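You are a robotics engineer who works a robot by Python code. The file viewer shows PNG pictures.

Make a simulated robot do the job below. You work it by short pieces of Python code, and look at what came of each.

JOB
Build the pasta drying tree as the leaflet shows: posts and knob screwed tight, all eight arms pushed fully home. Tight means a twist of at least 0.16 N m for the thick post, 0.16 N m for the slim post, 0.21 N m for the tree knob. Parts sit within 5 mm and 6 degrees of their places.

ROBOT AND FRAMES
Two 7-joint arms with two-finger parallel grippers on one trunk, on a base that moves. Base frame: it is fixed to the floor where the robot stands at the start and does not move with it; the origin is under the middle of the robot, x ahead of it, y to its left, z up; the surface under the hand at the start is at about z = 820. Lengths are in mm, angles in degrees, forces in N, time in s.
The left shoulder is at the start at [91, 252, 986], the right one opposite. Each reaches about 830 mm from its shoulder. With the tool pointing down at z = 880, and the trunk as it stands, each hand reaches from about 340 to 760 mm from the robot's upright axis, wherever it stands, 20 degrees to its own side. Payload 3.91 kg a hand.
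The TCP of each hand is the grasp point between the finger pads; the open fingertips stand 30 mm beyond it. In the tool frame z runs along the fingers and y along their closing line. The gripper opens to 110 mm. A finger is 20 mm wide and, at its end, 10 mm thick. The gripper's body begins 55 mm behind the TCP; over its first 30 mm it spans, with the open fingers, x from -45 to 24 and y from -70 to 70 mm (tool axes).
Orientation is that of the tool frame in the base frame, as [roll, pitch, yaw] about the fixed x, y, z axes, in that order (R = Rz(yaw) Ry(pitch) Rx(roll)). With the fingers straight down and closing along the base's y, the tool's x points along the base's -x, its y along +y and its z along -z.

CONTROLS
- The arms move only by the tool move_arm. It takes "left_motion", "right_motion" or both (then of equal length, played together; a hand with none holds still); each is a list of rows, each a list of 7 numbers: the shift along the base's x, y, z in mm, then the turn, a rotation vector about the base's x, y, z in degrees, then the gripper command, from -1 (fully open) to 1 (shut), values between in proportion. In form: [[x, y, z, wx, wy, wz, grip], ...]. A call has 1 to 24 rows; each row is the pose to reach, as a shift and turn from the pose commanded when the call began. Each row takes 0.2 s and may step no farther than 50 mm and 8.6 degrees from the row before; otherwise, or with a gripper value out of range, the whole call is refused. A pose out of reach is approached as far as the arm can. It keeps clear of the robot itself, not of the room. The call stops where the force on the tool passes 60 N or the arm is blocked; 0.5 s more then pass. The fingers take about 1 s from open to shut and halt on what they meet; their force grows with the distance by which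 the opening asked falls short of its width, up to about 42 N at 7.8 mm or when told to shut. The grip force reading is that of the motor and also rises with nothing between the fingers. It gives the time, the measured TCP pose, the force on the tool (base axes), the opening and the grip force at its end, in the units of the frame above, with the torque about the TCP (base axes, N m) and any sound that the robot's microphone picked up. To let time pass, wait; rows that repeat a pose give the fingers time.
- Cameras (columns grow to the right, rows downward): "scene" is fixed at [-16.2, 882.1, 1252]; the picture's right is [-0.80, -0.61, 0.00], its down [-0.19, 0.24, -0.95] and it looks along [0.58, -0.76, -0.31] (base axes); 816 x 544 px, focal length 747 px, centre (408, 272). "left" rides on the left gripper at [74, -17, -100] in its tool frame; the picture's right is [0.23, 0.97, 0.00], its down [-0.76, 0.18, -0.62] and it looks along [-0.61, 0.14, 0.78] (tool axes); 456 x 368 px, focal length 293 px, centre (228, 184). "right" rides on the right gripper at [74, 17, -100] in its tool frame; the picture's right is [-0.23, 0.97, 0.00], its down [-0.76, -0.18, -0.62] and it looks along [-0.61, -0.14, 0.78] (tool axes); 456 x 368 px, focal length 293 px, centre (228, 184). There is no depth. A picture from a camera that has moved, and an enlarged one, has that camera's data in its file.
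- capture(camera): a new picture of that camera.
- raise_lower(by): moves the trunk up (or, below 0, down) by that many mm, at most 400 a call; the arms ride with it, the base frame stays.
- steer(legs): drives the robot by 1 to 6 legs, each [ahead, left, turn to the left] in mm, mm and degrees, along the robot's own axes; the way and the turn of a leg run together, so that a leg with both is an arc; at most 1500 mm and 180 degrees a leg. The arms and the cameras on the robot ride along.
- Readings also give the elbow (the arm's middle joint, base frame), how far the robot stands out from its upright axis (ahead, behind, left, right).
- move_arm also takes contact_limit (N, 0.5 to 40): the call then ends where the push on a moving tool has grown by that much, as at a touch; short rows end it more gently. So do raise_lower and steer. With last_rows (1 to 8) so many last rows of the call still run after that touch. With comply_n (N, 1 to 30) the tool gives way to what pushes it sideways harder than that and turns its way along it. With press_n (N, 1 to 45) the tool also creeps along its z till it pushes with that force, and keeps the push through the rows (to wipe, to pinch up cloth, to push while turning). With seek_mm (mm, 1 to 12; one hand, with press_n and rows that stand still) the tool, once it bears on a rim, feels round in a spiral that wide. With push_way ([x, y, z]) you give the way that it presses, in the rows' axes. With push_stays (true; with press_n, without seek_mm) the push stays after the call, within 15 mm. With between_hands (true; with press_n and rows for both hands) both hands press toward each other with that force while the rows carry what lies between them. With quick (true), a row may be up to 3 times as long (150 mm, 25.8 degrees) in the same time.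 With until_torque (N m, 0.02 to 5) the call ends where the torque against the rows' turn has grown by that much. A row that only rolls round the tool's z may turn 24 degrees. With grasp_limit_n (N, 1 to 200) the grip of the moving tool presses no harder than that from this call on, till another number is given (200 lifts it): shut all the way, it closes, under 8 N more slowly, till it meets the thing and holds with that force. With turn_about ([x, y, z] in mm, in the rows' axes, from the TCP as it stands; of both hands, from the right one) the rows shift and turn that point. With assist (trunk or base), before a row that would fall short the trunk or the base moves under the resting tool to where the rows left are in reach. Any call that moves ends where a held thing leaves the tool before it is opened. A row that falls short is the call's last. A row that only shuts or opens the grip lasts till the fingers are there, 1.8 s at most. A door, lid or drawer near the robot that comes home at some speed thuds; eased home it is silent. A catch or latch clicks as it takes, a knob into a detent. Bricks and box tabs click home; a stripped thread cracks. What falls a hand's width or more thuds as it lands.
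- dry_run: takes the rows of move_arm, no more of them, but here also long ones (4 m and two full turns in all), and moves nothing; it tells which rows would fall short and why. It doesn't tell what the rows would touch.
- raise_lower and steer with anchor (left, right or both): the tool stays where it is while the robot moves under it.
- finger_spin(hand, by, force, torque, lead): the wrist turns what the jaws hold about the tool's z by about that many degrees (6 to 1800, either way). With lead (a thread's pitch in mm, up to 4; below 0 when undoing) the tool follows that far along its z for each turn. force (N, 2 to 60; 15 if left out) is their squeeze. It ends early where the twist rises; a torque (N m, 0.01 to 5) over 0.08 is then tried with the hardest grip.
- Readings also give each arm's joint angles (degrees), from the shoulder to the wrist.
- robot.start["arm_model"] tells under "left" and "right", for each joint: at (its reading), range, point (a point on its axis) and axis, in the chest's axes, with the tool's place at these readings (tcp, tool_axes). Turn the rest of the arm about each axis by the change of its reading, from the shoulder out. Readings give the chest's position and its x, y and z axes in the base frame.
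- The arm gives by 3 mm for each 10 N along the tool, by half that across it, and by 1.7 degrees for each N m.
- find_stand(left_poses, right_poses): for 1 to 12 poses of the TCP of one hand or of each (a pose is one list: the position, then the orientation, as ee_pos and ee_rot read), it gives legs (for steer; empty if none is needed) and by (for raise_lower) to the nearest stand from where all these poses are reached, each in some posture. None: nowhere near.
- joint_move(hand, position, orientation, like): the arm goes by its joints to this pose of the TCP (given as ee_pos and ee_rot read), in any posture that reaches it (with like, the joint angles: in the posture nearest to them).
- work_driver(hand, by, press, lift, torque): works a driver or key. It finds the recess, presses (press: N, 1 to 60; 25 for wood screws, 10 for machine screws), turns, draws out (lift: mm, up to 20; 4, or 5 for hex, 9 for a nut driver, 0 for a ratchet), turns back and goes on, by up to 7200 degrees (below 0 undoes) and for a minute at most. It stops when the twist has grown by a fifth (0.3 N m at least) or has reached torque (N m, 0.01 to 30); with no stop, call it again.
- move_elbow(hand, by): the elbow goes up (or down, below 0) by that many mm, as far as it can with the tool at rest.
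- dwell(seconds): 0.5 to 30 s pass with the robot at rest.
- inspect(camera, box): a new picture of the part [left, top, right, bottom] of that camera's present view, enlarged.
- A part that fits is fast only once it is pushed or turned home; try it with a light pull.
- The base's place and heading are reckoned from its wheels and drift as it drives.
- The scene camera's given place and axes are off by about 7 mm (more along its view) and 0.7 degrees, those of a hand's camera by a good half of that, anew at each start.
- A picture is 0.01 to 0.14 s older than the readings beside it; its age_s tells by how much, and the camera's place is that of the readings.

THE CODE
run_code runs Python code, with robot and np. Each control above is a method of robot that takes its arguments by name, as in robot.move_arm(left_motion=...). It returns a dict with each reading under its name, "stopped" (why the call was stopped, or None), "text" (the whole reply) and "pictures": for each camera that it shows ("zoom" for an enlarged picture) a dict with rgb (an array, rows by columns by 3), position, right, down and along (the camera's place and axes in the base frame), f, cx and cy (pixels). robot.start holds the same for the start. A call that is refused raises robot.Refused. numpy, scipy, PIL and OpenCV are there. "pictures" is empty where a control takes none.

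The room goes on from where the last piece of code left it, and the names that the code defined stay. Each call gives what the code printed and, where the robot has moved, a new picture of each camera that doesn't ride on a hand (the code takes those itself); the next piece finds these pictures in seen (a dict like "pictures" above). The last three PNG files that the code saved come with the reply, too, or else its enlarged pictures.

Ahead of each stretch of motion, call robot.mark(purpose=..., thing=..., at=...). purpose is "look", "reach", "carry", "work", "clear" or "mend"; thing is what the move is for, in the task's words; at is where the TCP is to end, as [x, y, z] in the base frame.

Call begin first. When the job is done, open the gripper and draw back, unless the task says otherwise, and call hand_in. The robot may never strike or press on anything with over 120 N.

Request:
begin()

```text
The code runs in /workdir/runs/start0.
t: 0.0
left_ee_pos: [527.5, 139.6, 1159.7]
left_ee_rot: [-179.9, 0.1, -180.0]
left_ft_force: [-0.3, 0.0, -0.1]
left_ft_torque: [0.01, 0.01, -0.04]
left_grip_width: 110.0
left_grasp_force: 0.1
left_joint angles: [168.8, 18.5, -95.0, 62.3, -56.8, 115.2, -130.4]
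left_elbow: [335.7, 330.6, 1201.4]
right_ee_pos: [467.7, -297.0, 1158.4]
right_ee_rot: [-180.0, 0.0, 180.0]
right_ft_force: [0.2, -0.2, 0.5]
right_ft_torque: [-0.02, 0.01, -0.05]
right_grip_width: 109.8
right_grasp_force: 0.0
right_joint angles: [15.3, 143.8, 47.9, 81.2, 138.4, -106.2, 31.5]
right_elbow: [210.5, -431.1, 1239.3]
trunk travel left (down, up): [-244.0, 270.0]
robot x, y, heading: [-0.6, -0.1, -0.1]
stands out: [580.0, 322.0, 401.0, 512.0]
chest position: [75.4, -2.0, 997.4]
chest axes: [[0.8038, 0.0, -0.5949], [0.0, 1.0, 0.0], [0.5949, 0.0, 0.8038]]
at 0 s; pictures: scene
```

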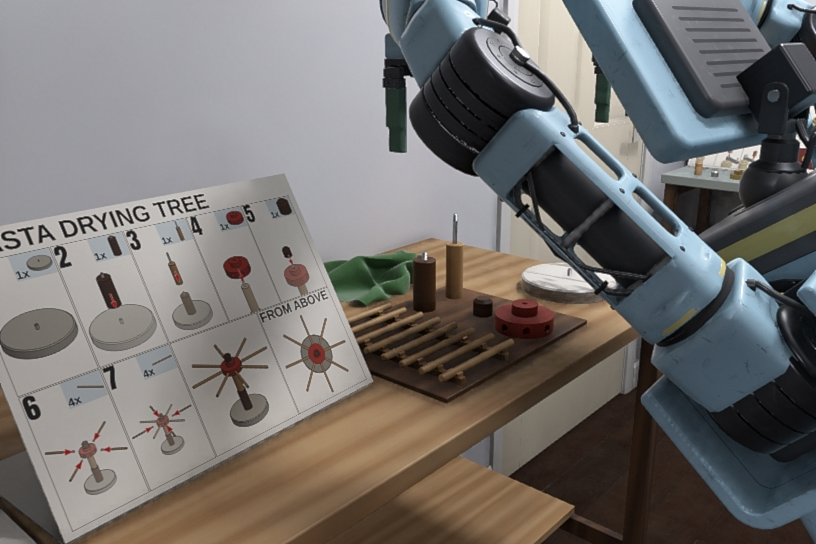

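```python
from PIL import Image
import json
def save(p,name,scale=1):
    im=Image.fromarray(np.asarray(p['rgb']).astype(np.uint8))
    if scale!=1: im=im.resize((int(im.width*scale),int(im.height*scale)),Image.LANCZOS)
    im.save(name)
print(robot.start.keys())
print(robot.start['arm_model'])
r=robot.inspect(camera='scene',box=[0,170,380,544]); print(r['text']); save(r['pictures']['zoom'],'leaf.png')
L0=robot.capture(camera='left')['pictures']['left']; save(L0,'l.png',2)
R0=robot.capture(camera='right')['pictures']['right']; save(R0,'r.png',2)
print({k:v for k,v in L0.items() if k!='rgb'})
print({k:v for k,v in R0.items() if k!='rgb'})
```

```text
dict_keys(['stopped', 'text', 't', 'left_ee_pos', 'left_ee_rot', 'left_ft_force', 'left_ft_torque', 'left_grip_width', 'left_grasp_force', 'left_joint angles', 'left_elbow', 'right_ee_pos', 'right_ee_rot', 'right_ft_force', 'right_ft_torque', 'right_grip_width', 'right_grasp_force', 'right_joint angles', 'right_elbow', 'trunk travel left (down, up)', 'robot x, y, heading', 'stands out', 'chest position', 'chest axes', 'pictures', 'arm_model'])
{'left': {'at': [168.78, 18.53, -94.96, 62.32, -56.77, 115.16, -130.37], 'range': [[-66.0, 170.0], [-23.0, 147.0], [-147.0, 147.0], [2.0, 144.0], [-164.0, 164.0], [-115.0, 115.0], [-172.0, 172.0]], 'point': [[20.0, 182.0, 0.0], [20.0, 252.0, 0.0], [38.4, 283.7, 92.9], [85.8, 329.4, 318.3], [109.8, 283.3, 407.0], [154.8, 139.4, 551.6], [187.7, 139.3, 507.4]], 'axis': [[0.0, -1.0, 0.0], [-0.9809, 0.0, 0.1946], [-0.1845, -0.3178, -0.93], [0.9719, 0.082, -0.2208], [-0.2154, 0.6889, -0.6921], [0.6123, 0.6474, 0.4538], [-0.597, 0.0022, 0.8023]], 'slides': [False, False, False, False, False, False, False], 'tcp': [268.2, 139.0, 399.1], 'tool_axes': [[-0.8023, 0.0004, -0.597], [0.0016, 1.0, -0.0015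], [0.597, -0.0022, -0.8023]]}, 'right': {'at': [15.29, 143.78, 47.92, 81.19, 138.35, -106.22, 31.46], 'range': [[-66.0, 170.0], [-23.0, 147.0], [-147.0, 147.0], [2.0, 144.0], [-164.0, 164.0], [-115.0, 115.0], [-172.0, 172.0]], 'point': [[20.0, -182.0, 0.0], [20.0, -252.0, 0.0], [-1.2, -311.0, 77.7], [-34.9, -430.7, 277.0], [4.8, -401.7, 367.3], [107.5, -297.0, 516.0], [140.3, -297.0, 471.8]], 'axis': [[0.0, -1.0, 0.0], [-0.9646, 0.0, -0.2636], [-0.2127, -0.5909, 0.7782], [-0.8203, 0.5407, 0.1863], [0.492, 0.5012, 0.7119], [0.4193, -0.853, 0.3107], [0.5952, -0.0001, -0.8036]], 'slides': [False, False, False, False, False, False, False], 'tcp': [220.6, -297.0, 363.3], 'tool_axes': [[-0.8036, 0.0, -0.5952], [0.0001, 1.0, -0.0001], [0.5952, -0.0001, -0.8036]]}}
1.45 times; it has an f, cx and cy of its own
{'position': array([ 452.9,  121.7, 1259.1]), 'right': array([-0.2274,  0.9738, -0.0037]), 'down': array([0.76  , 0.1799, 0.6245]), 'along': array([ 0.6088,  0.1391, -0.781 ]), 'f': 292.8, 'cx': 228.0, 'cy': 184.0, 'age_s': 0.093}
{'position': array([ 394.7, -279.2, 1260.3]), 'right': array([2.274e-01, 9.738e-01, 2.000e-04]), 'down': array([ 0.7614, -0.178 ,  0.6234]), 'along': array([ 0.6071, -0.1415, -0.7819]), 'f': 292.8, 'cx': 228.0, 'cy': 184.0, 'age_s': 0.095}
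at 0 s; pictures: leaf.png, l.png, r.png
```

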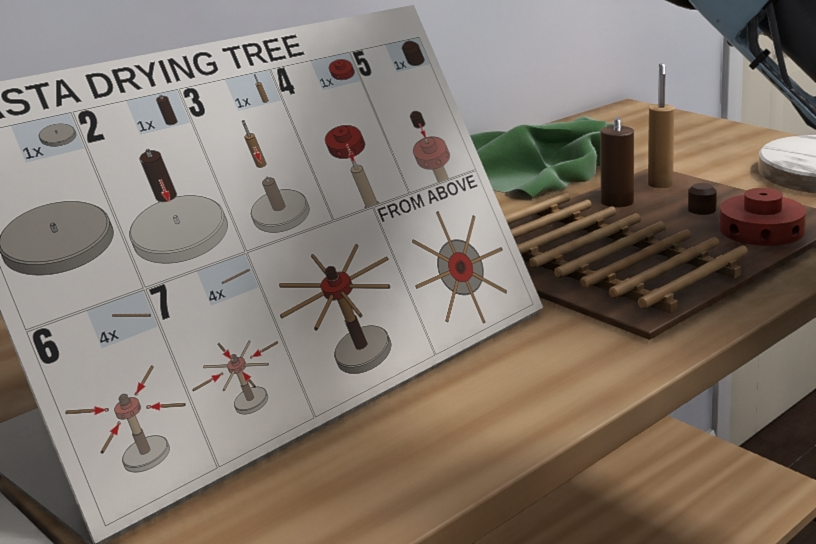

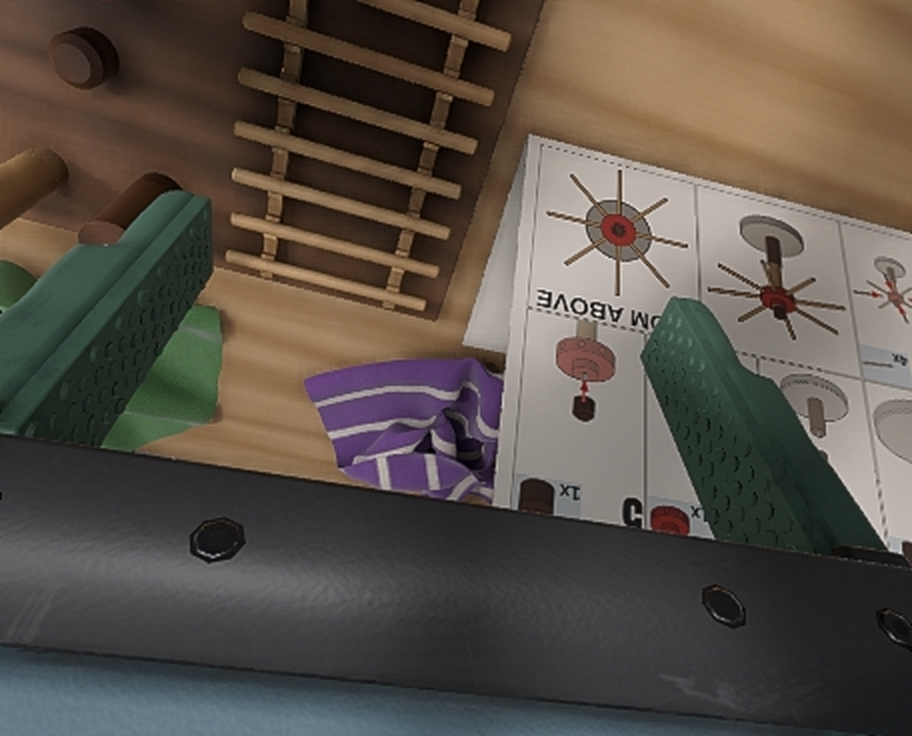

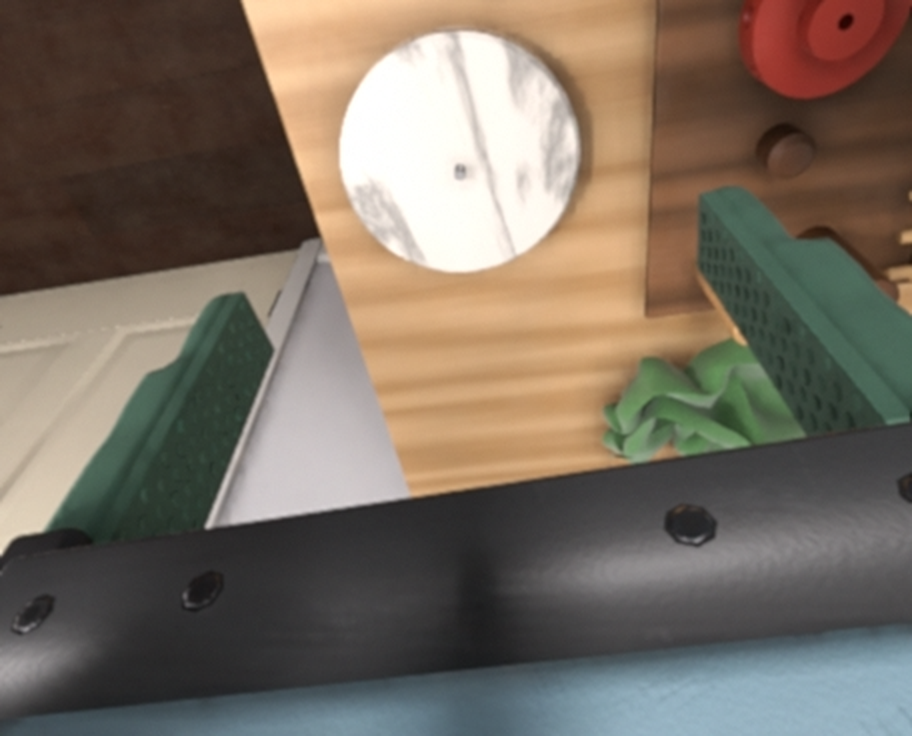

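```python
for i,b in enumerate([[0,225,190,380],[150,185,340,340],[0,350,220,520]]):
    r=robot.inspect(camera='scene',box=b); save(r['pictures']['zoom'],f'leaf{i}.png',1.3)
```

```text
at 0 s; pictures: leaf0.png, leaf1.png, leaf2.png
```

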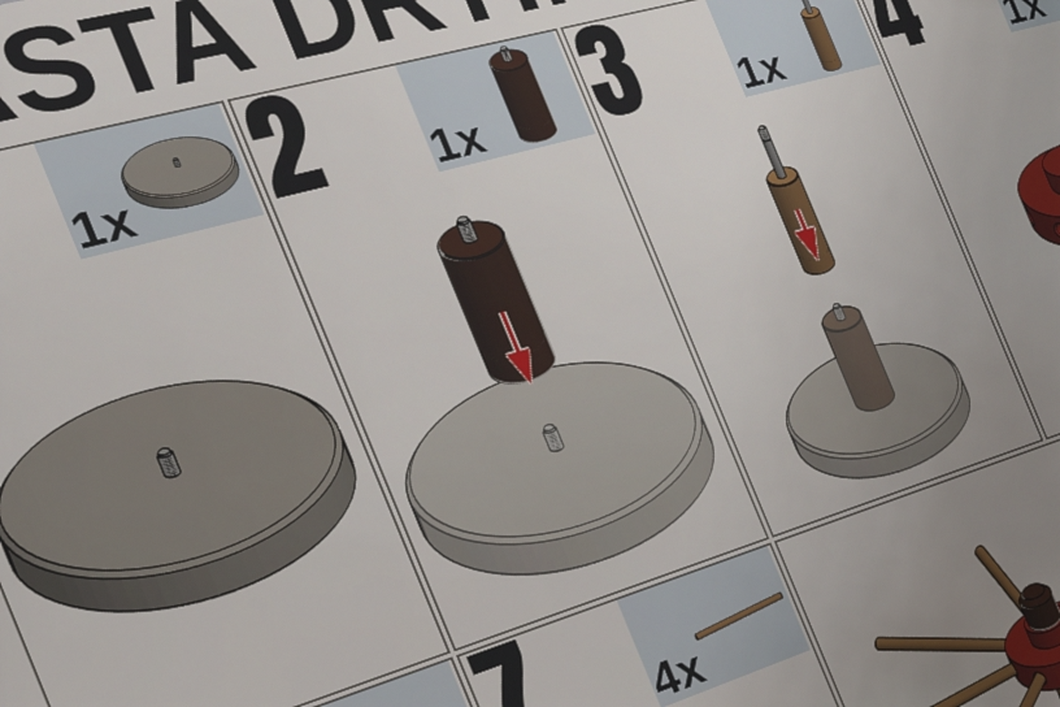

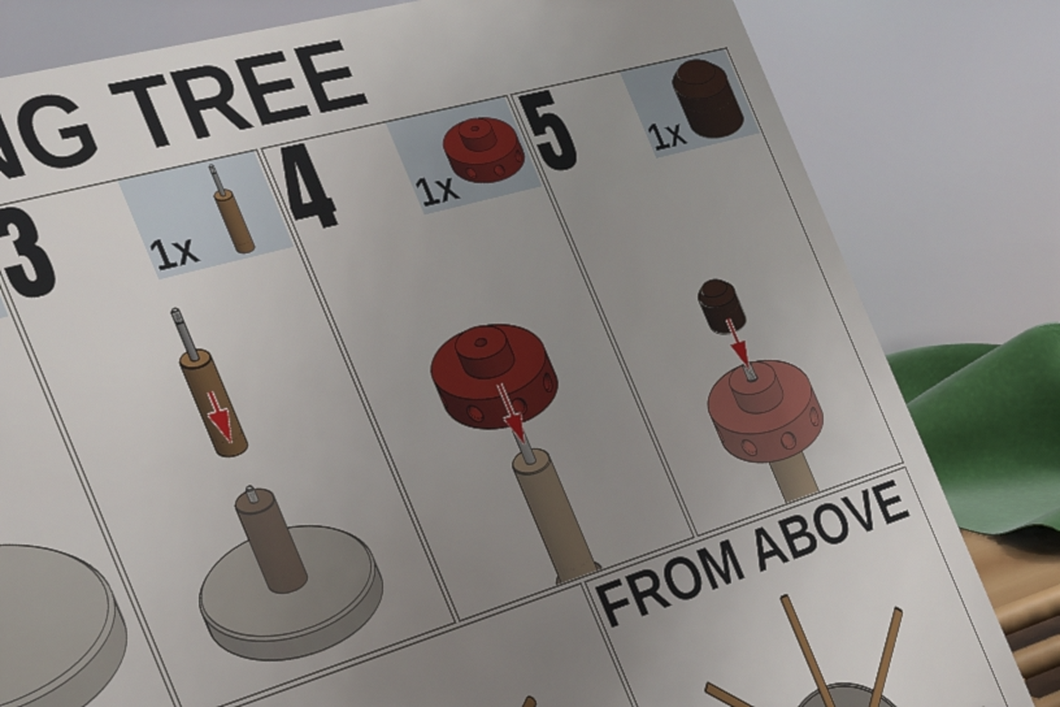

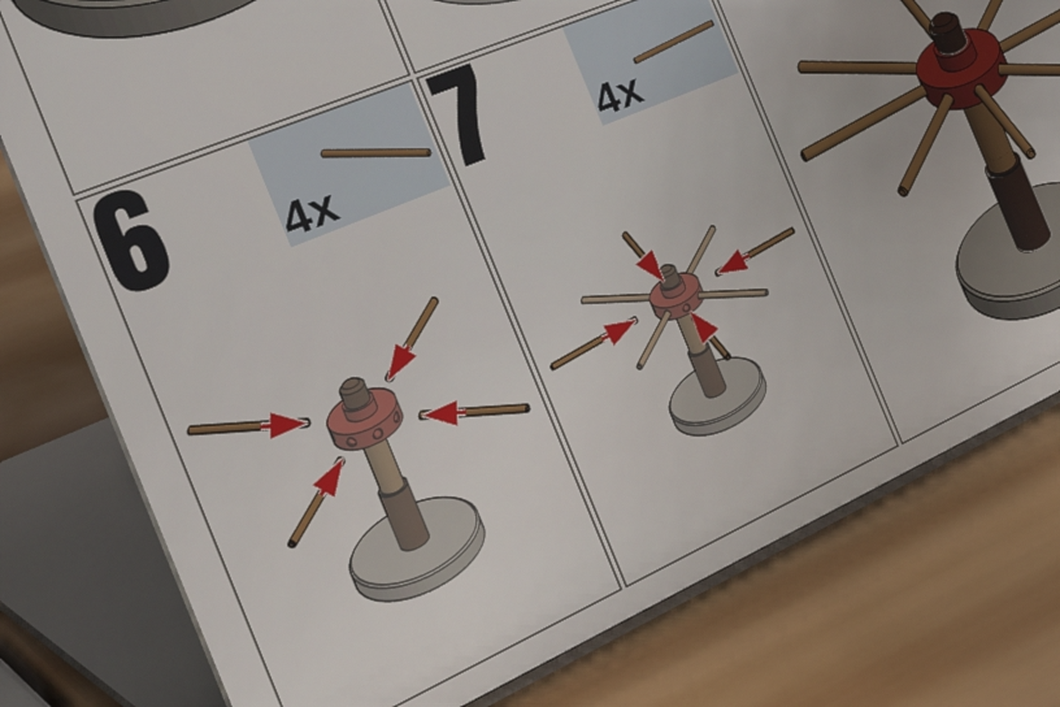

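```python
Z={}
for i,b in enumerate([[170,290,370,440],[400,200,620,350],[335,290,535,410]]):
    r=robot.inspect(camera='scene',box=b); Z[i]=r['pictures']['zoom']; save(Z[i],f'z{i}.png',1.3)
    print(Z[i]['rgb'].shape,{k:v for k,v in Z[i].items() if k!='rgb'})
```

```text
(544, 816, 3) {'position': array([ -16.2,  882.1, 1252. ]), 'right': array([-0.7951, -0.6065,  0.    ]), 'down': array([-0.1864,  0.2444, -0.9516]), 'along': array([ 0.5771, -0.7566, -0.3074]), 'f': 2710.3, 'cx': 908.5, 'cy': -65.3, 'age_s': 0.093}
(544, 816, 3) {'position': array([ -16.2,  882.1, 1252. ]), 'right': array([-0.7951, -0.6065,  0.    ]), 'down': array([-0.1864,  0.2444, -0.9516]), 'along': array([ 0.5771, -0.7566, -0.3074]), 'f': 2710.3, 'cx': 38.1, 'cy': 261.1, 'age_s': 0.093}
(544, 816, 3) {'position': array([ -16.2,  882.1, 1252. ]), 'right': array([-0.7951, -0.6065,  0.    ]), 'down': array([-0.1864,  0.2444, -0.9516]), 'along': array([ 0.5771, -0.7566, -0.3074]), 'f': 3049.0, 'cx': 297.8, 'cy': -46.2, 'age_s': 0.093}
at 0 s; pictures: z0.png, z1.png, z2.png
```

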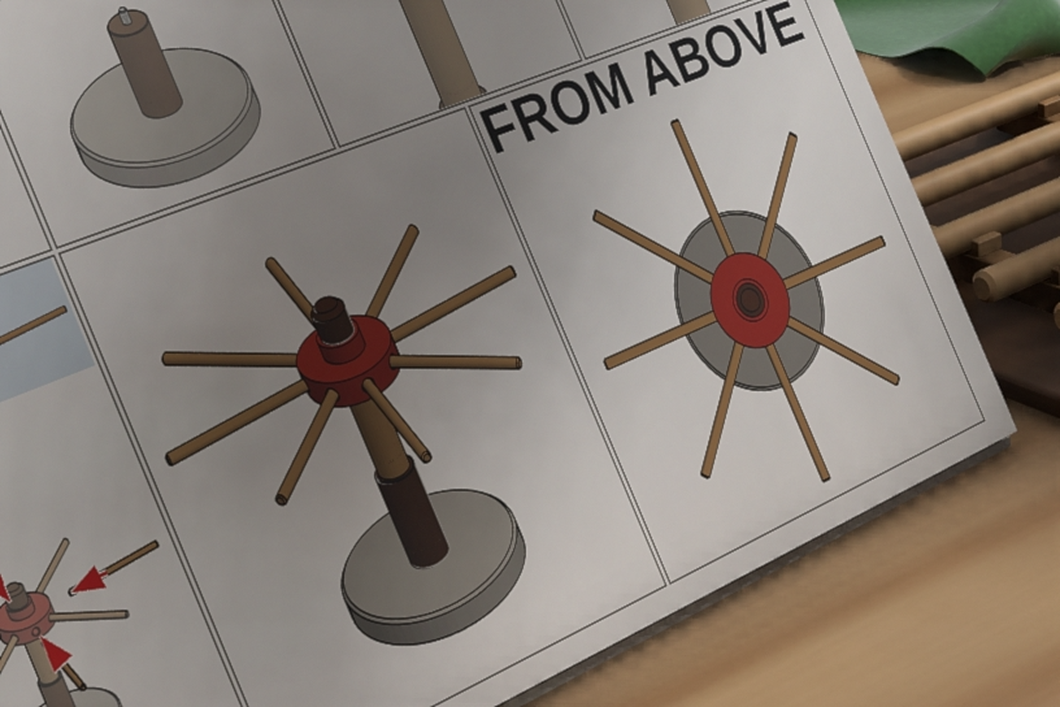

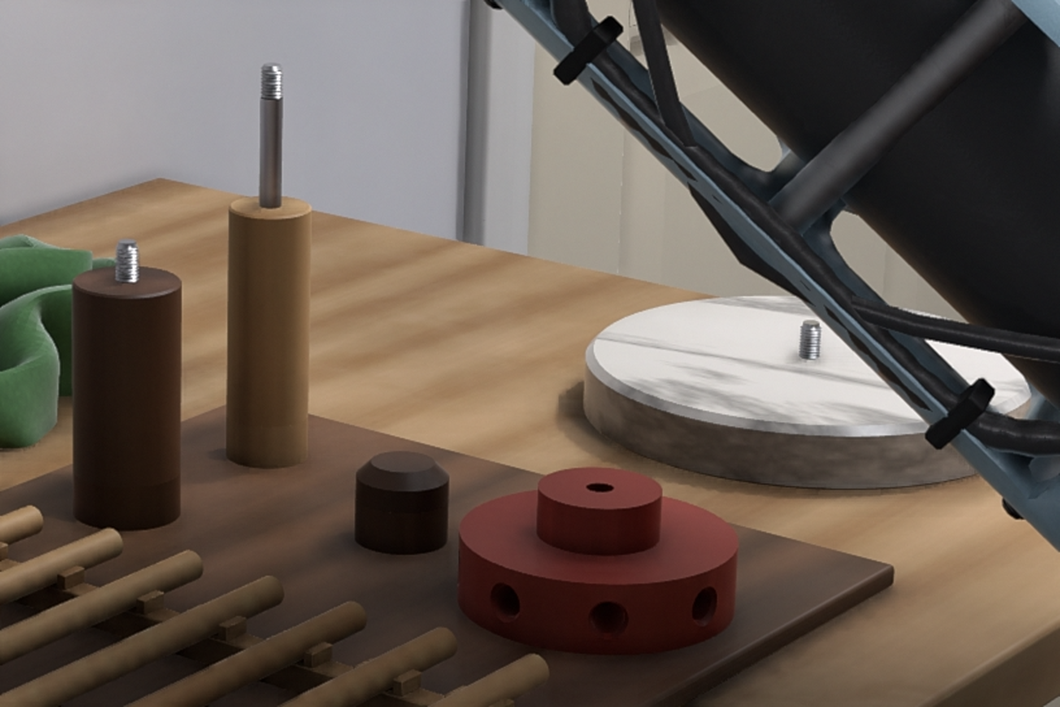

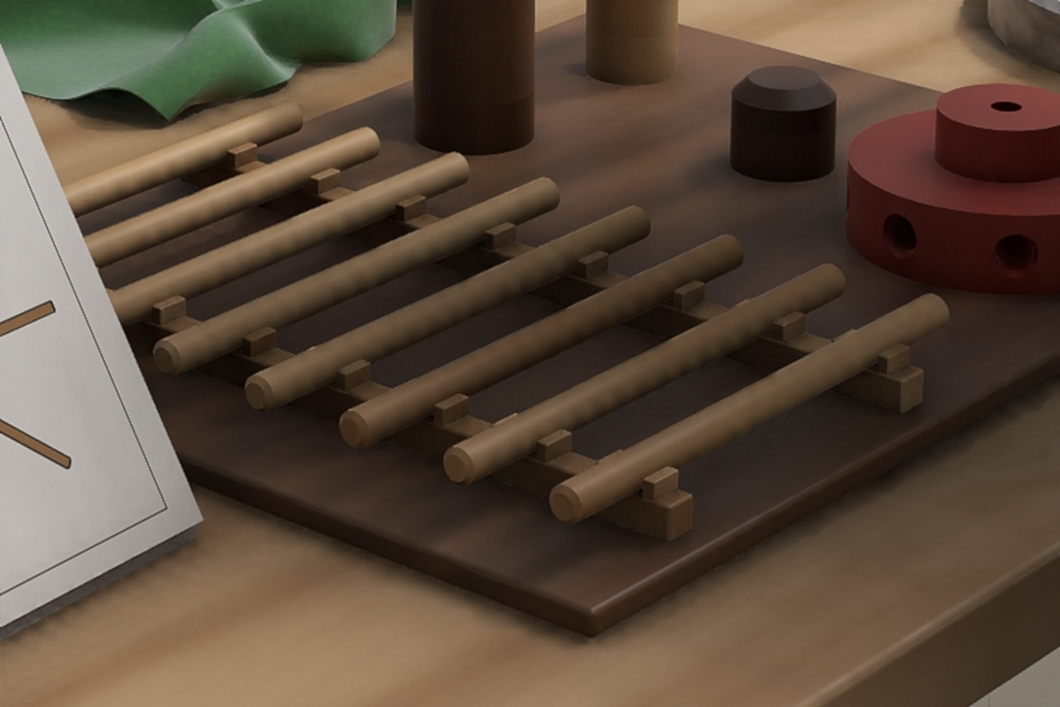

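```python
import numpy as np, cv2
from scipy.spatial.transform import Rotation as Rot
from scipy.optimize import least_squares
np.set_printoptions(precision=2,suppress=True,linewidth=160)
def ray(p,u,v):
    d=np.array(p['along'])+np.array(p['right'])*(u-p['cx'])/p['f']+np.array(p['down'])*(v-p['cy'])/p['f']
    return np.array(p['position'],float),d/np.linalg.norm(d)
def onz(p,u,v,z):
    o,d=ray(p,u,v); return o+d*(z-o[2])/d[2]
def proj(p,X):
    X=np.asarray(X,float)-np.array(p['position'])
    a=X@np.array(p['along']); return np.stack([p['cx']+p['f']*(X@np.array(p['right']))/a,p['cy']+p['f']*(X@np.array(p['down']))/a],-1)
def tri(obs):
    A=np.zeros((3,3));b=np.zeros(3)
    for p,u,v in obs:
        o,d=ray(p,u,v);M=np.eye(3)-np.outer(d,d);A+=M;b+=M@o
    X=np.linalg.solve(A,b)
    return X,[np.linalg.norm(np.cross(X-ray(p,u,v)[0],ray(p,u,v)[1])) for p,u,v in obs]
def zoom(cam,box,name=None,scale=1):
    p=robot.inspect(camera=cam,box=[int(round(x)) for x in box])['pictures']['zoom']
    if name: save(p,name,scale)
    return p
A=zoom('right',[160,5,300,145],'a.png'); print(A['rgb'].shape,A['f'],A['cx'],A['cy'])
B=zoom('right',[330,0,456,150],'b.png'); print(B['rgb'].shape,B['f'],B['cx'],B['cy'])
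C=zoom('left',[100,0,280,170],'c.png'); print(C['rgb'].shape,C['f'],C['cx'],C['cy'])
```

```text
(368, 456, 3) 769.7 222.7 470.5
(368, 456, 3) 718.4 -103.4 451.4
(368, 456, 3) 633.9 310.3 398.3
at 0 s; pictures: a.png, b.png, c.png
```

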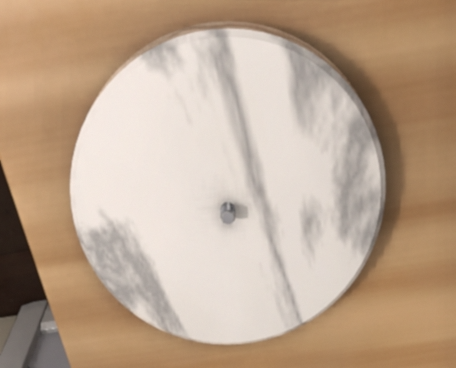

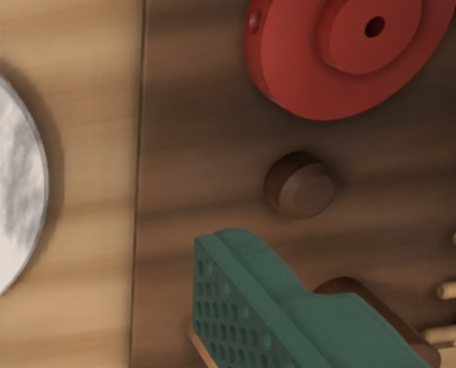

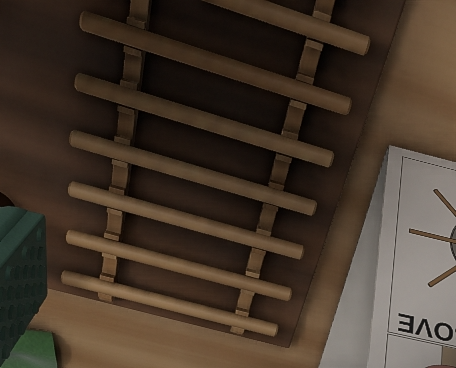

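```python
S1=zoom('scene',[395,205,535,315],'a.png',1.5)
S2=zoom('scene',[465,275,565,345],'b.png',1.5)
S3=zoom('scene',[510,245,630,315],'c.png',1.5)
for s in (S1,S2,S3): print(s['f'],s['cx'],s['cy'])
```

```text
3695.8 126.1 331.3
5807.7 -423.5 -23.3
5081.7 -693.6 217.6
at 0 s; pictures: a.png, b.png, c.png
```

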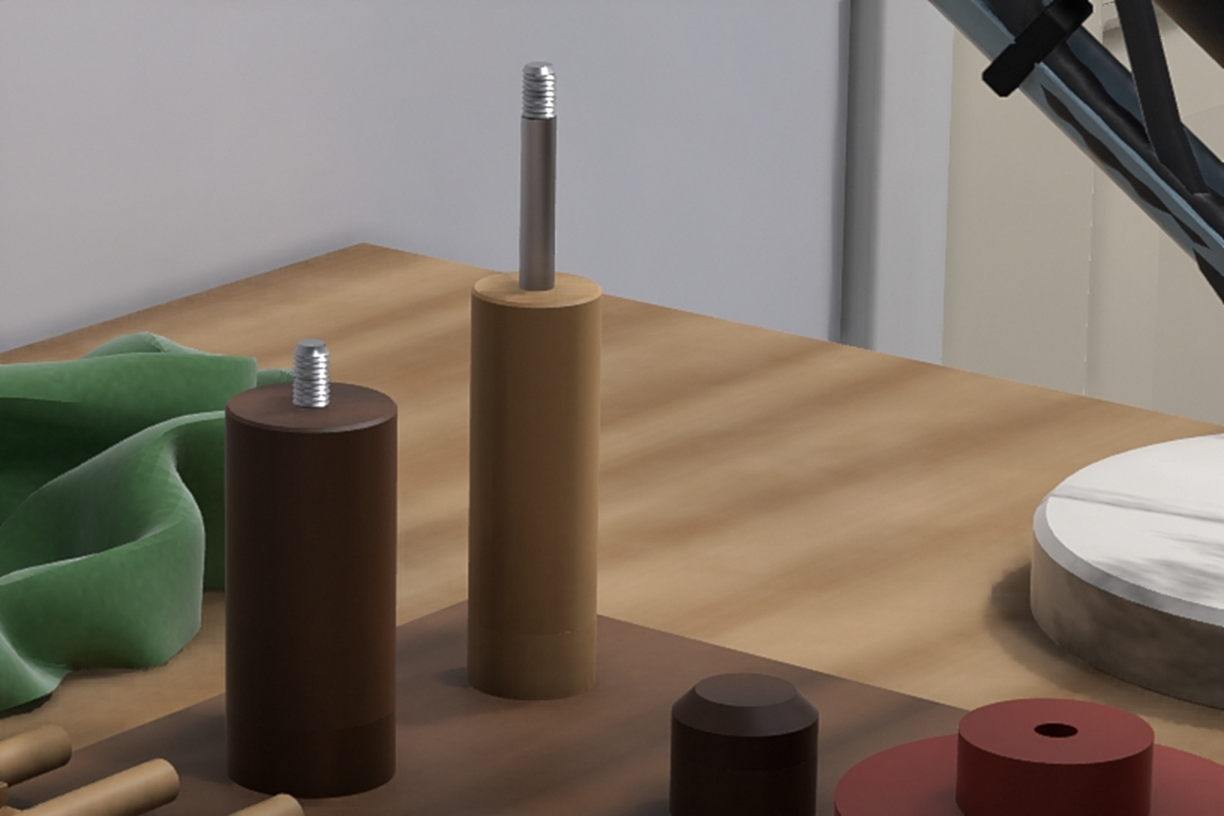

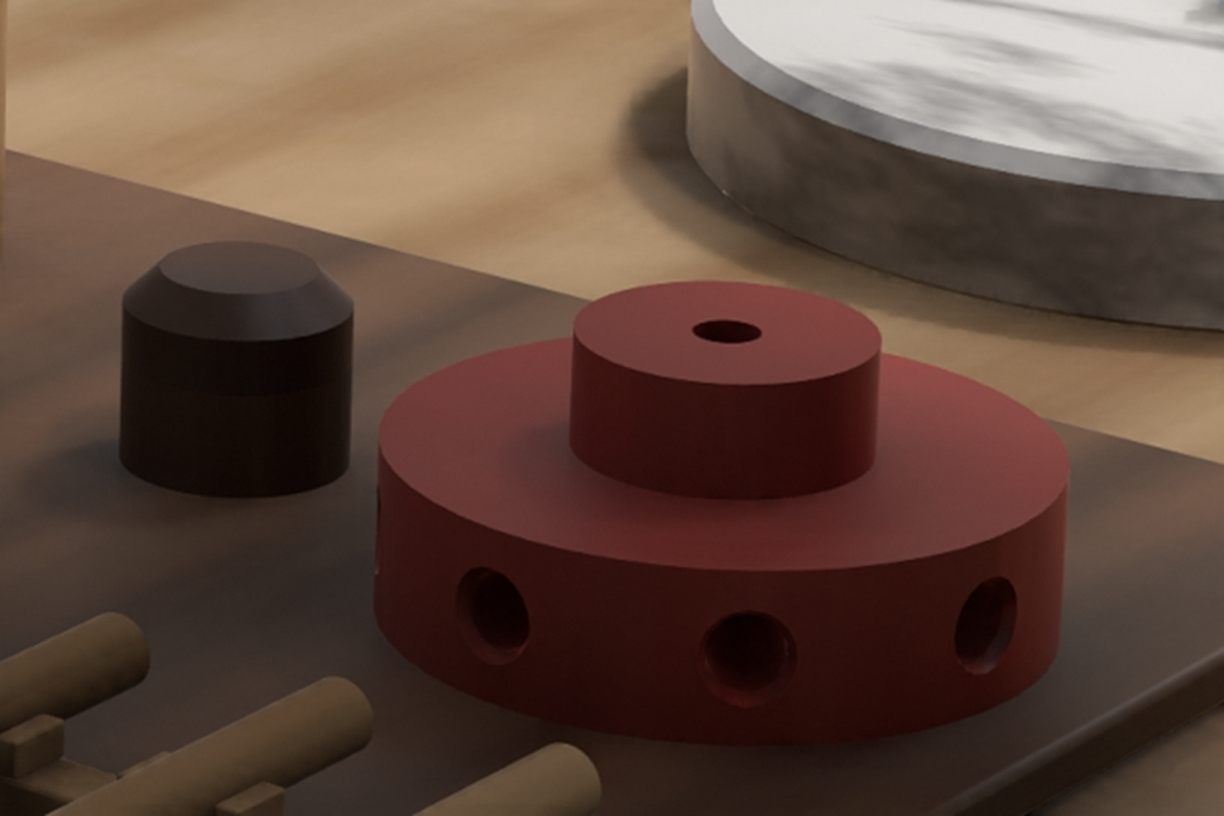

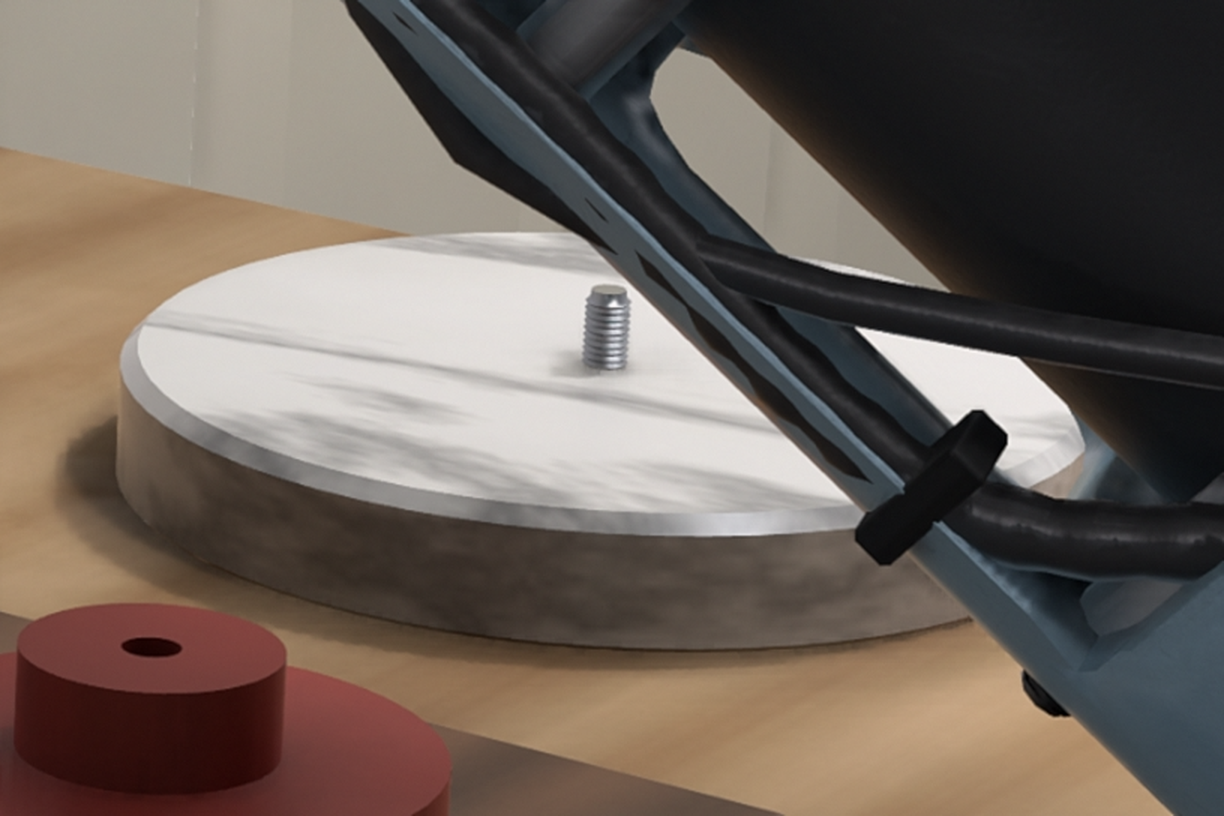

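```python
LZ=zoom('left',[0,5,110,135],'a.png',2.5)
RZ=zoom('right',[200,58,262,108],'b.png',2.5)
RZ2=zoom('right',[360,0,456,95],'c.png',2.5)
for s in (LZ,RZ,RZ2): print(s['f'],s['cx'],s['cy'])
```

```text
828.9 645.4 506.7
2153.7 205.9 926.8
1134.3 -427.2 712.8
at 0 s; pictures: a.png, b.png, c.png
```

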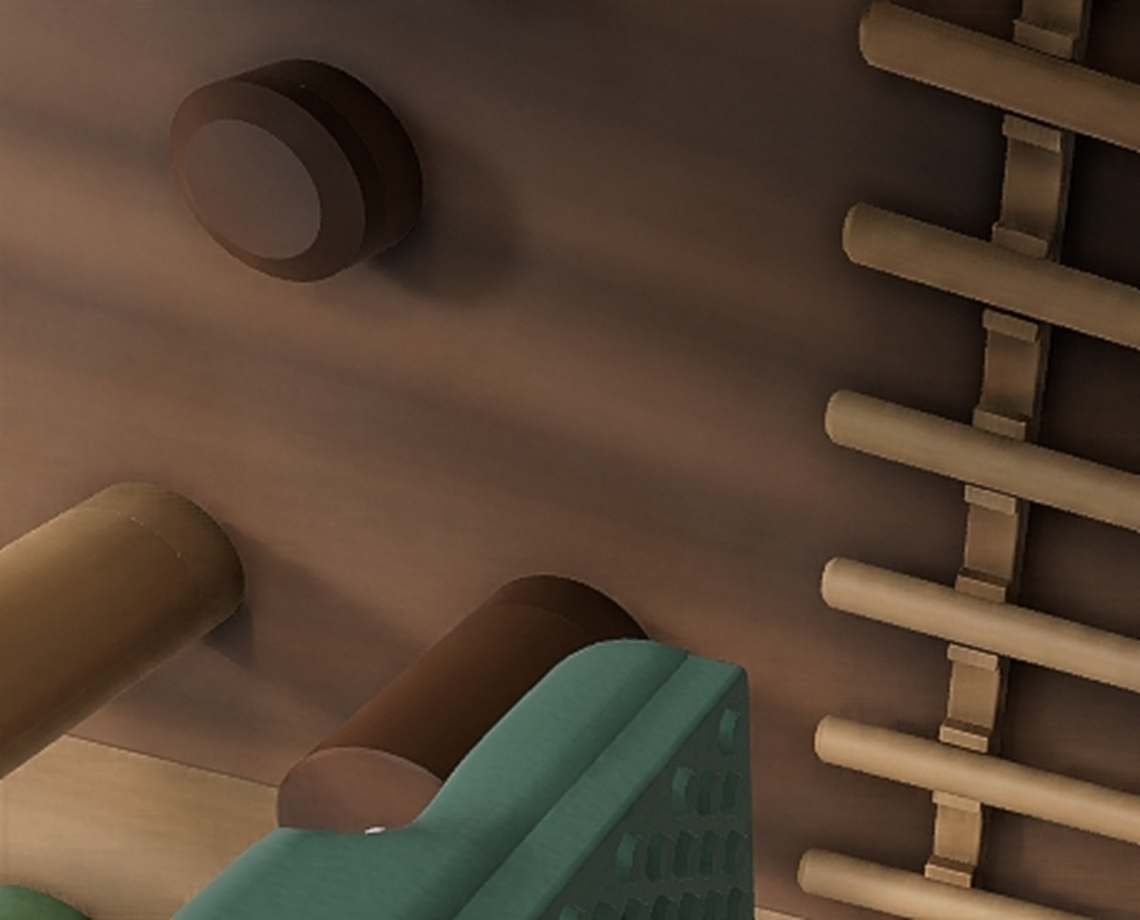

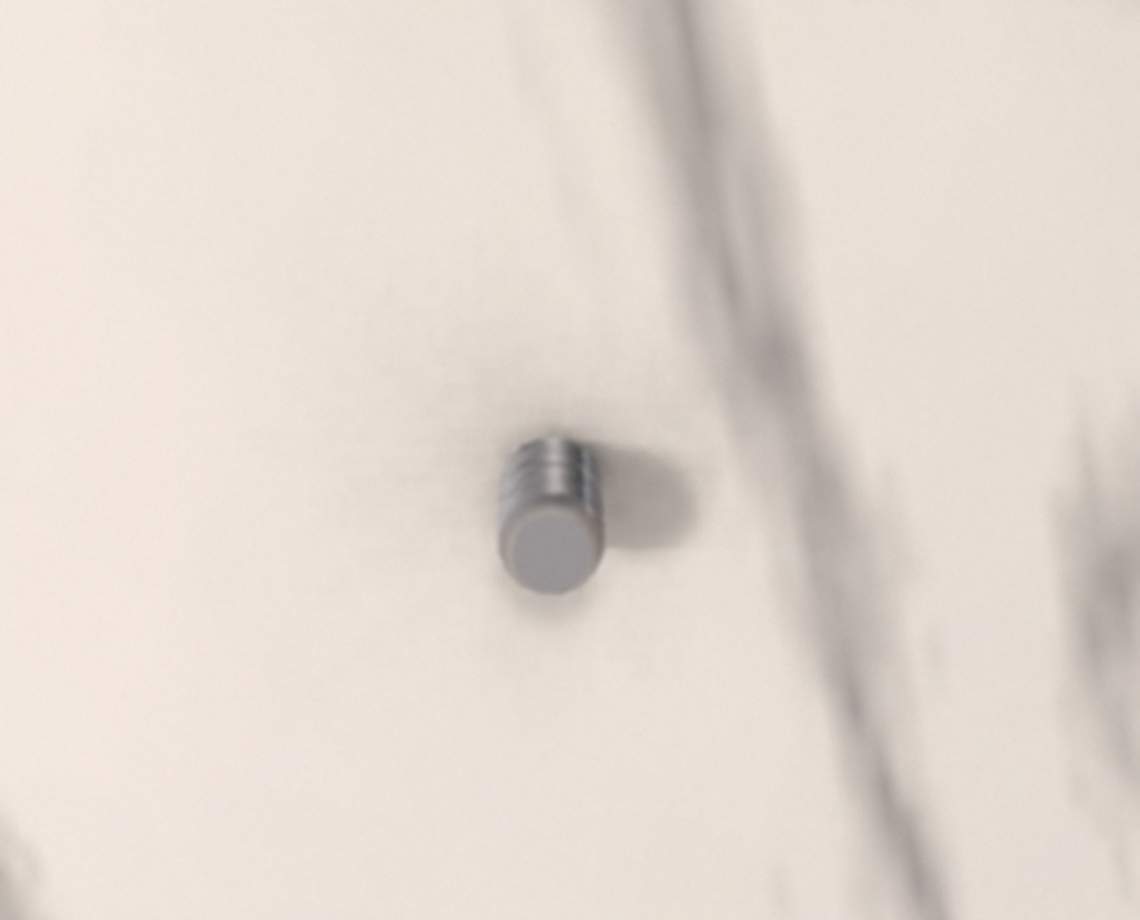

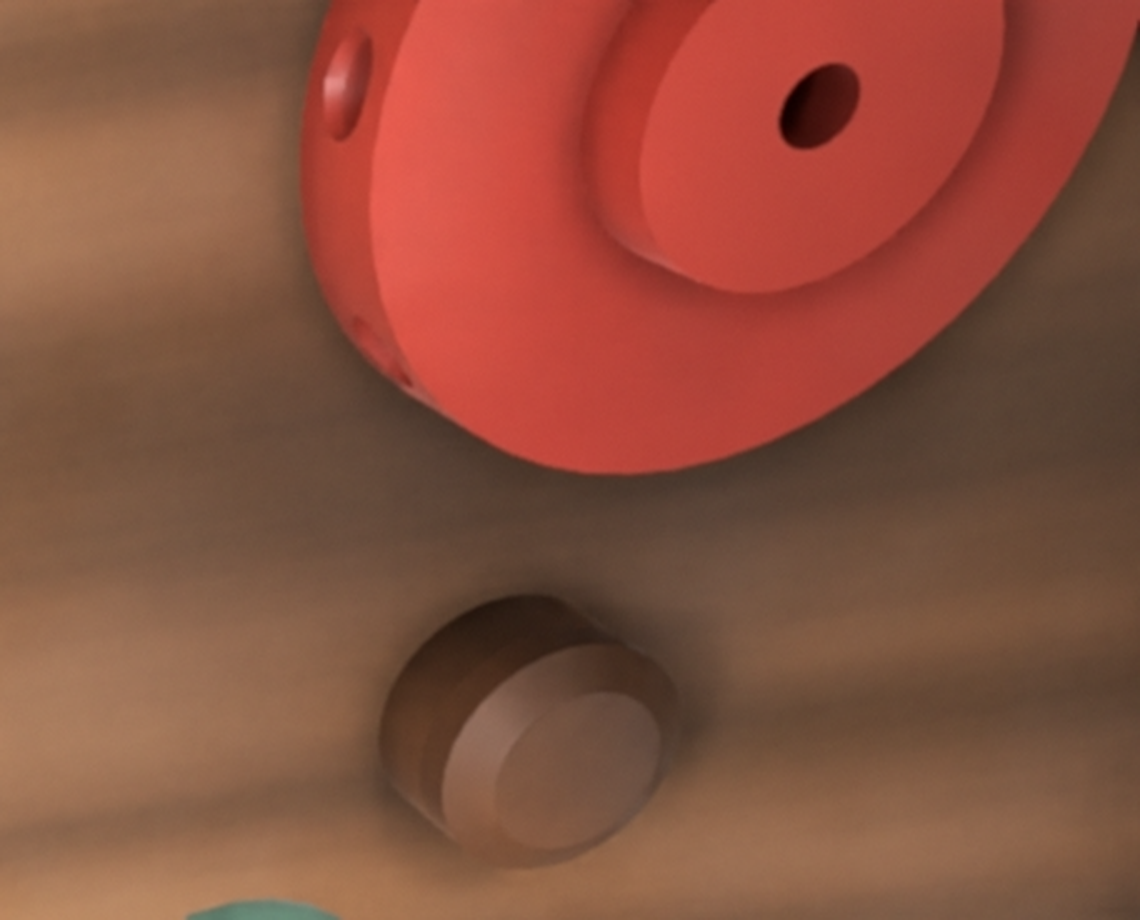

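```python
kS=(S2,238/1.5,267/1.5); kL=(LZ,252/2.5,189/2.5); kR=(RZ2,578/2.5,770/2.5)
print('knob',tri([kS,kL,kR]),tri([kL,kR]),tri([kS,kR]),tri([kS,kL]),sep='\n')
hS=(S2,727/1.5,331/1.5); hR=(RZ2,819/2.5,106/2.5)
print('hub',tri([hS,hR]))
sS=(S3,609/1.5,290/1.5); sR=(RZ,552/2.5,552/2.5)
print('stud',tri([sS,sR]))
# rod -y ends in left cam and scene
rl=[(866,33),(848,233),(830,416),(826,581),(818,738),(802,870)]
rs=[(737,253),(643,223),(553,193),(462,168),(374,143),(296,120)]
for a,b in zip(rl,rs): print(tri([(LZ,a[0]/2.5,a[1]/2.5),(Z[2],b[0]/1.3,b[1]/1.3)]))
```

```text
knob
(array([580.63, -89.33, 851.81]), [np.float64(11.225054489237769), np.float64(8.816034866979498), np.float64(7.8820334710850535)])
(array([579.63, -88.54, 867.57]), [np.float64(1.9747848676968436), np.float64(1.9747848676965638)])
(array([577.81, -83.73, 848.76]), [np.float64(8.001996102539515), np.float64(8.001996102539504)])
(array([ 589.57, -109.05,  834.16]), [np.float64(3.628672251140831), np.float64(3.6286722511407965)])
hub (array([494.9 , -70.27, 860.63]), [np.float64(7.144100571479508), np.float64(7.144100571479809)])
stud (array([ 537.7 , -313.46,  846.24]), [np.float64(7.657308803604351), np.float64(7.65730880360416)])
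(array([539.07,  -1.37, 823.63]), [np.float64(4.599002411691067), np.float64(4.599002411690949)])
(array([573.65,  -4.62, 823.6 ]), [np.float64(5.038872979087553), np.float64(5.038872979087432)])
(array([608.55,  -8.19, 823.86]), [np.float64(5.688700797351271), np.float64(5.68870079735121)])
(array([642.95,  -9.18, 823.83]), [np.float64(6.161947950545538), np.float64(6.16194795054544)])
(array([678.84, -11.34, 823.61]), [np.float64(7.137204367823257), np.float64(7.137204367823365)])
(array([713.11, -15.48, 822.7 ]), [np.float64(7.726239494655603), np.float64(7.726239494655799)])
at 0 s; pictures: none, as the robot has not moved
```

```python
F1=zoom('scene',[330,55,470,165],'a.png',1.5)
F2=zoom('scene',[540,40,676,135],'b.png',1.5)
for s in (F1,F2): print(s['f'],s['cx'],s['cy'])
st=robot.start
def Rm(rot): return Rot.from_euler('xyz',rot,degrees=True).as_matrix()
for h,F in (('left',F1),('right',F2)):
    p=np.array(st[h+'_ee_pos']);R=Rm(st[h+'_ee_rot'])
    for y in (-65,-55,55,65):
        print(h,y,[proj(F,p+R@np.array([x,y,30]))*1.5 for x in (-10,10)])
```

```text
3695.8 447.6 1073.2
4279.4 -737.3 1328.5
left -65 [array([954.8 , 554.28]), array([1050.38,  563.36])]
left -55 [array([922.03, 560.18]), array([1017.97,  569.39])]
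left 55 [array([524.26, 631.7 ]), array([624.11, 642.76])]
left 65 [array([484.32, 638.88]), array([584.52, 650.13])]
right -65 [array([731.2 , 578.75]), array([829.61, 584.82])]
right -55 [array([711.28, 582.72]), array([810.1 , 588.86])]
right 55 [array([475.23, 629.77]), array([578.79, 636.83])]
right 65 [array([452.1 , 634.38]), array([556.1 , 641.53])]
at 0 s; pictures: a.png, b.png
```

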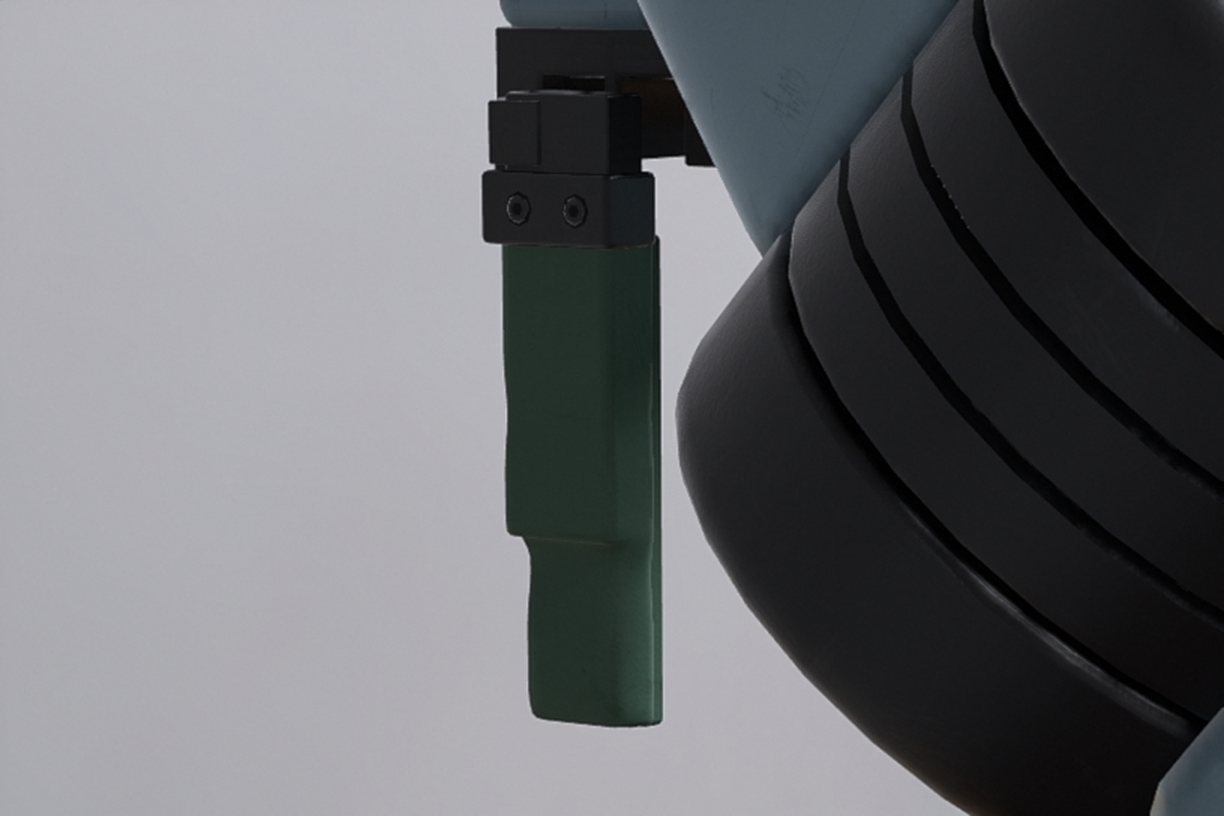

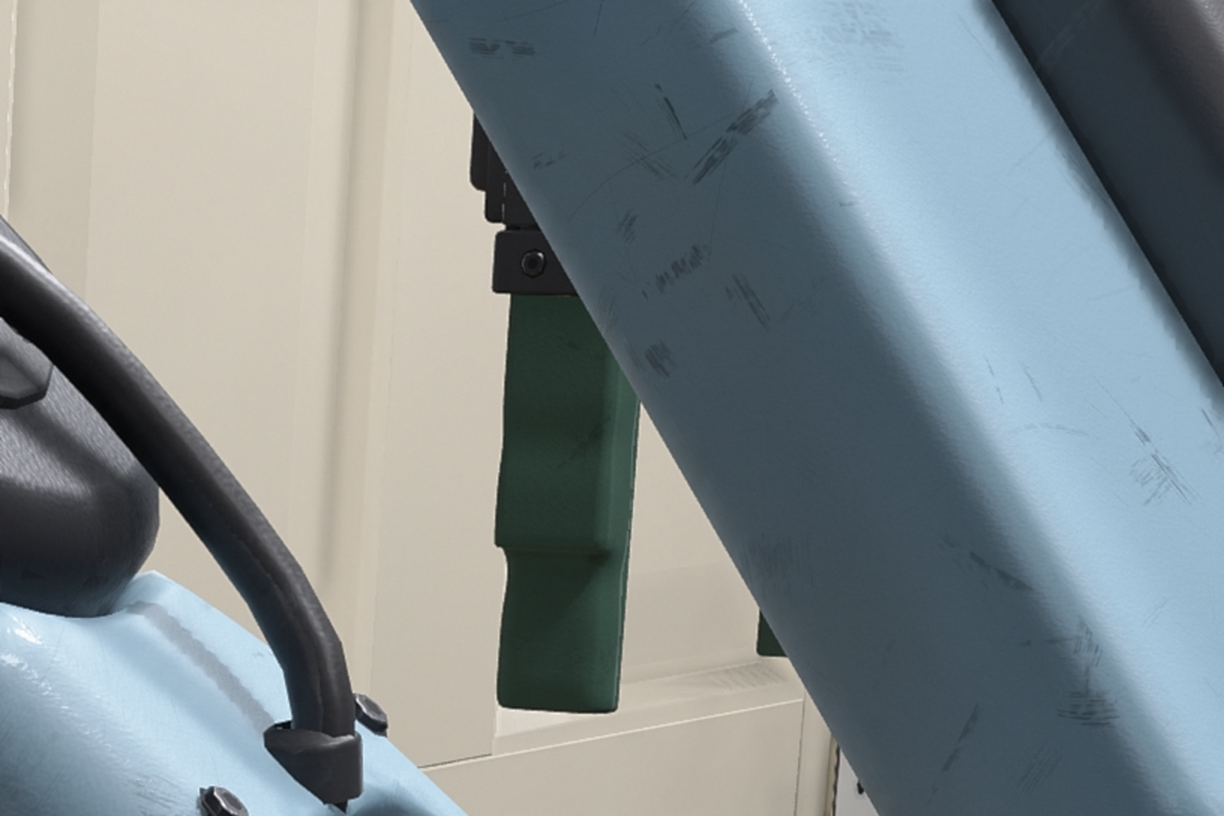

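```python
G1=zoom('right',[85,135,165,200],'a.png',2)
G2=zoom('right',[330,85,410,150],'b.png',2)
h='right';p=np.array(st[h+'_ee_pos']);R=Rm(st[h+'_ee_rot'])
for G,y in ((G1,-55),(G2,55)):
    print(h,y,[proj(G,p+R@np.array([x,y,30]))*2 for x in (-10,10)])
G3=zoom('left',[50,85,130,150]);G4=zoom('left',[295,135,375,200])
h='left';p=np.array(st[h+'_ee_pos']);R=Rm(st[h+'_ee_rot'])
for G,y in ((G3,-55),(G4,55)):
    print(h,y,[proj(G,p+R@np.array([x,y,30]))*2 for x in (-10,10)])
save({'rgb':np.vstack([G3['rgb'],G4['rgb']])},'c.png',2)
```

```text
right -55 [array([568.81, 431.9 ]), array([385.06,  89.18])]
right 55 [array([ 79.91, 547.29]), array([ 79.  , 125.16])]
left -55 [array([781.98, 601.43]), array([782.41, 181.41])]
left 55 [array([306.97, 485.18]), array([492.77, 144.52])]
at 0 s; pictures: a.png, b.png, c.png
```

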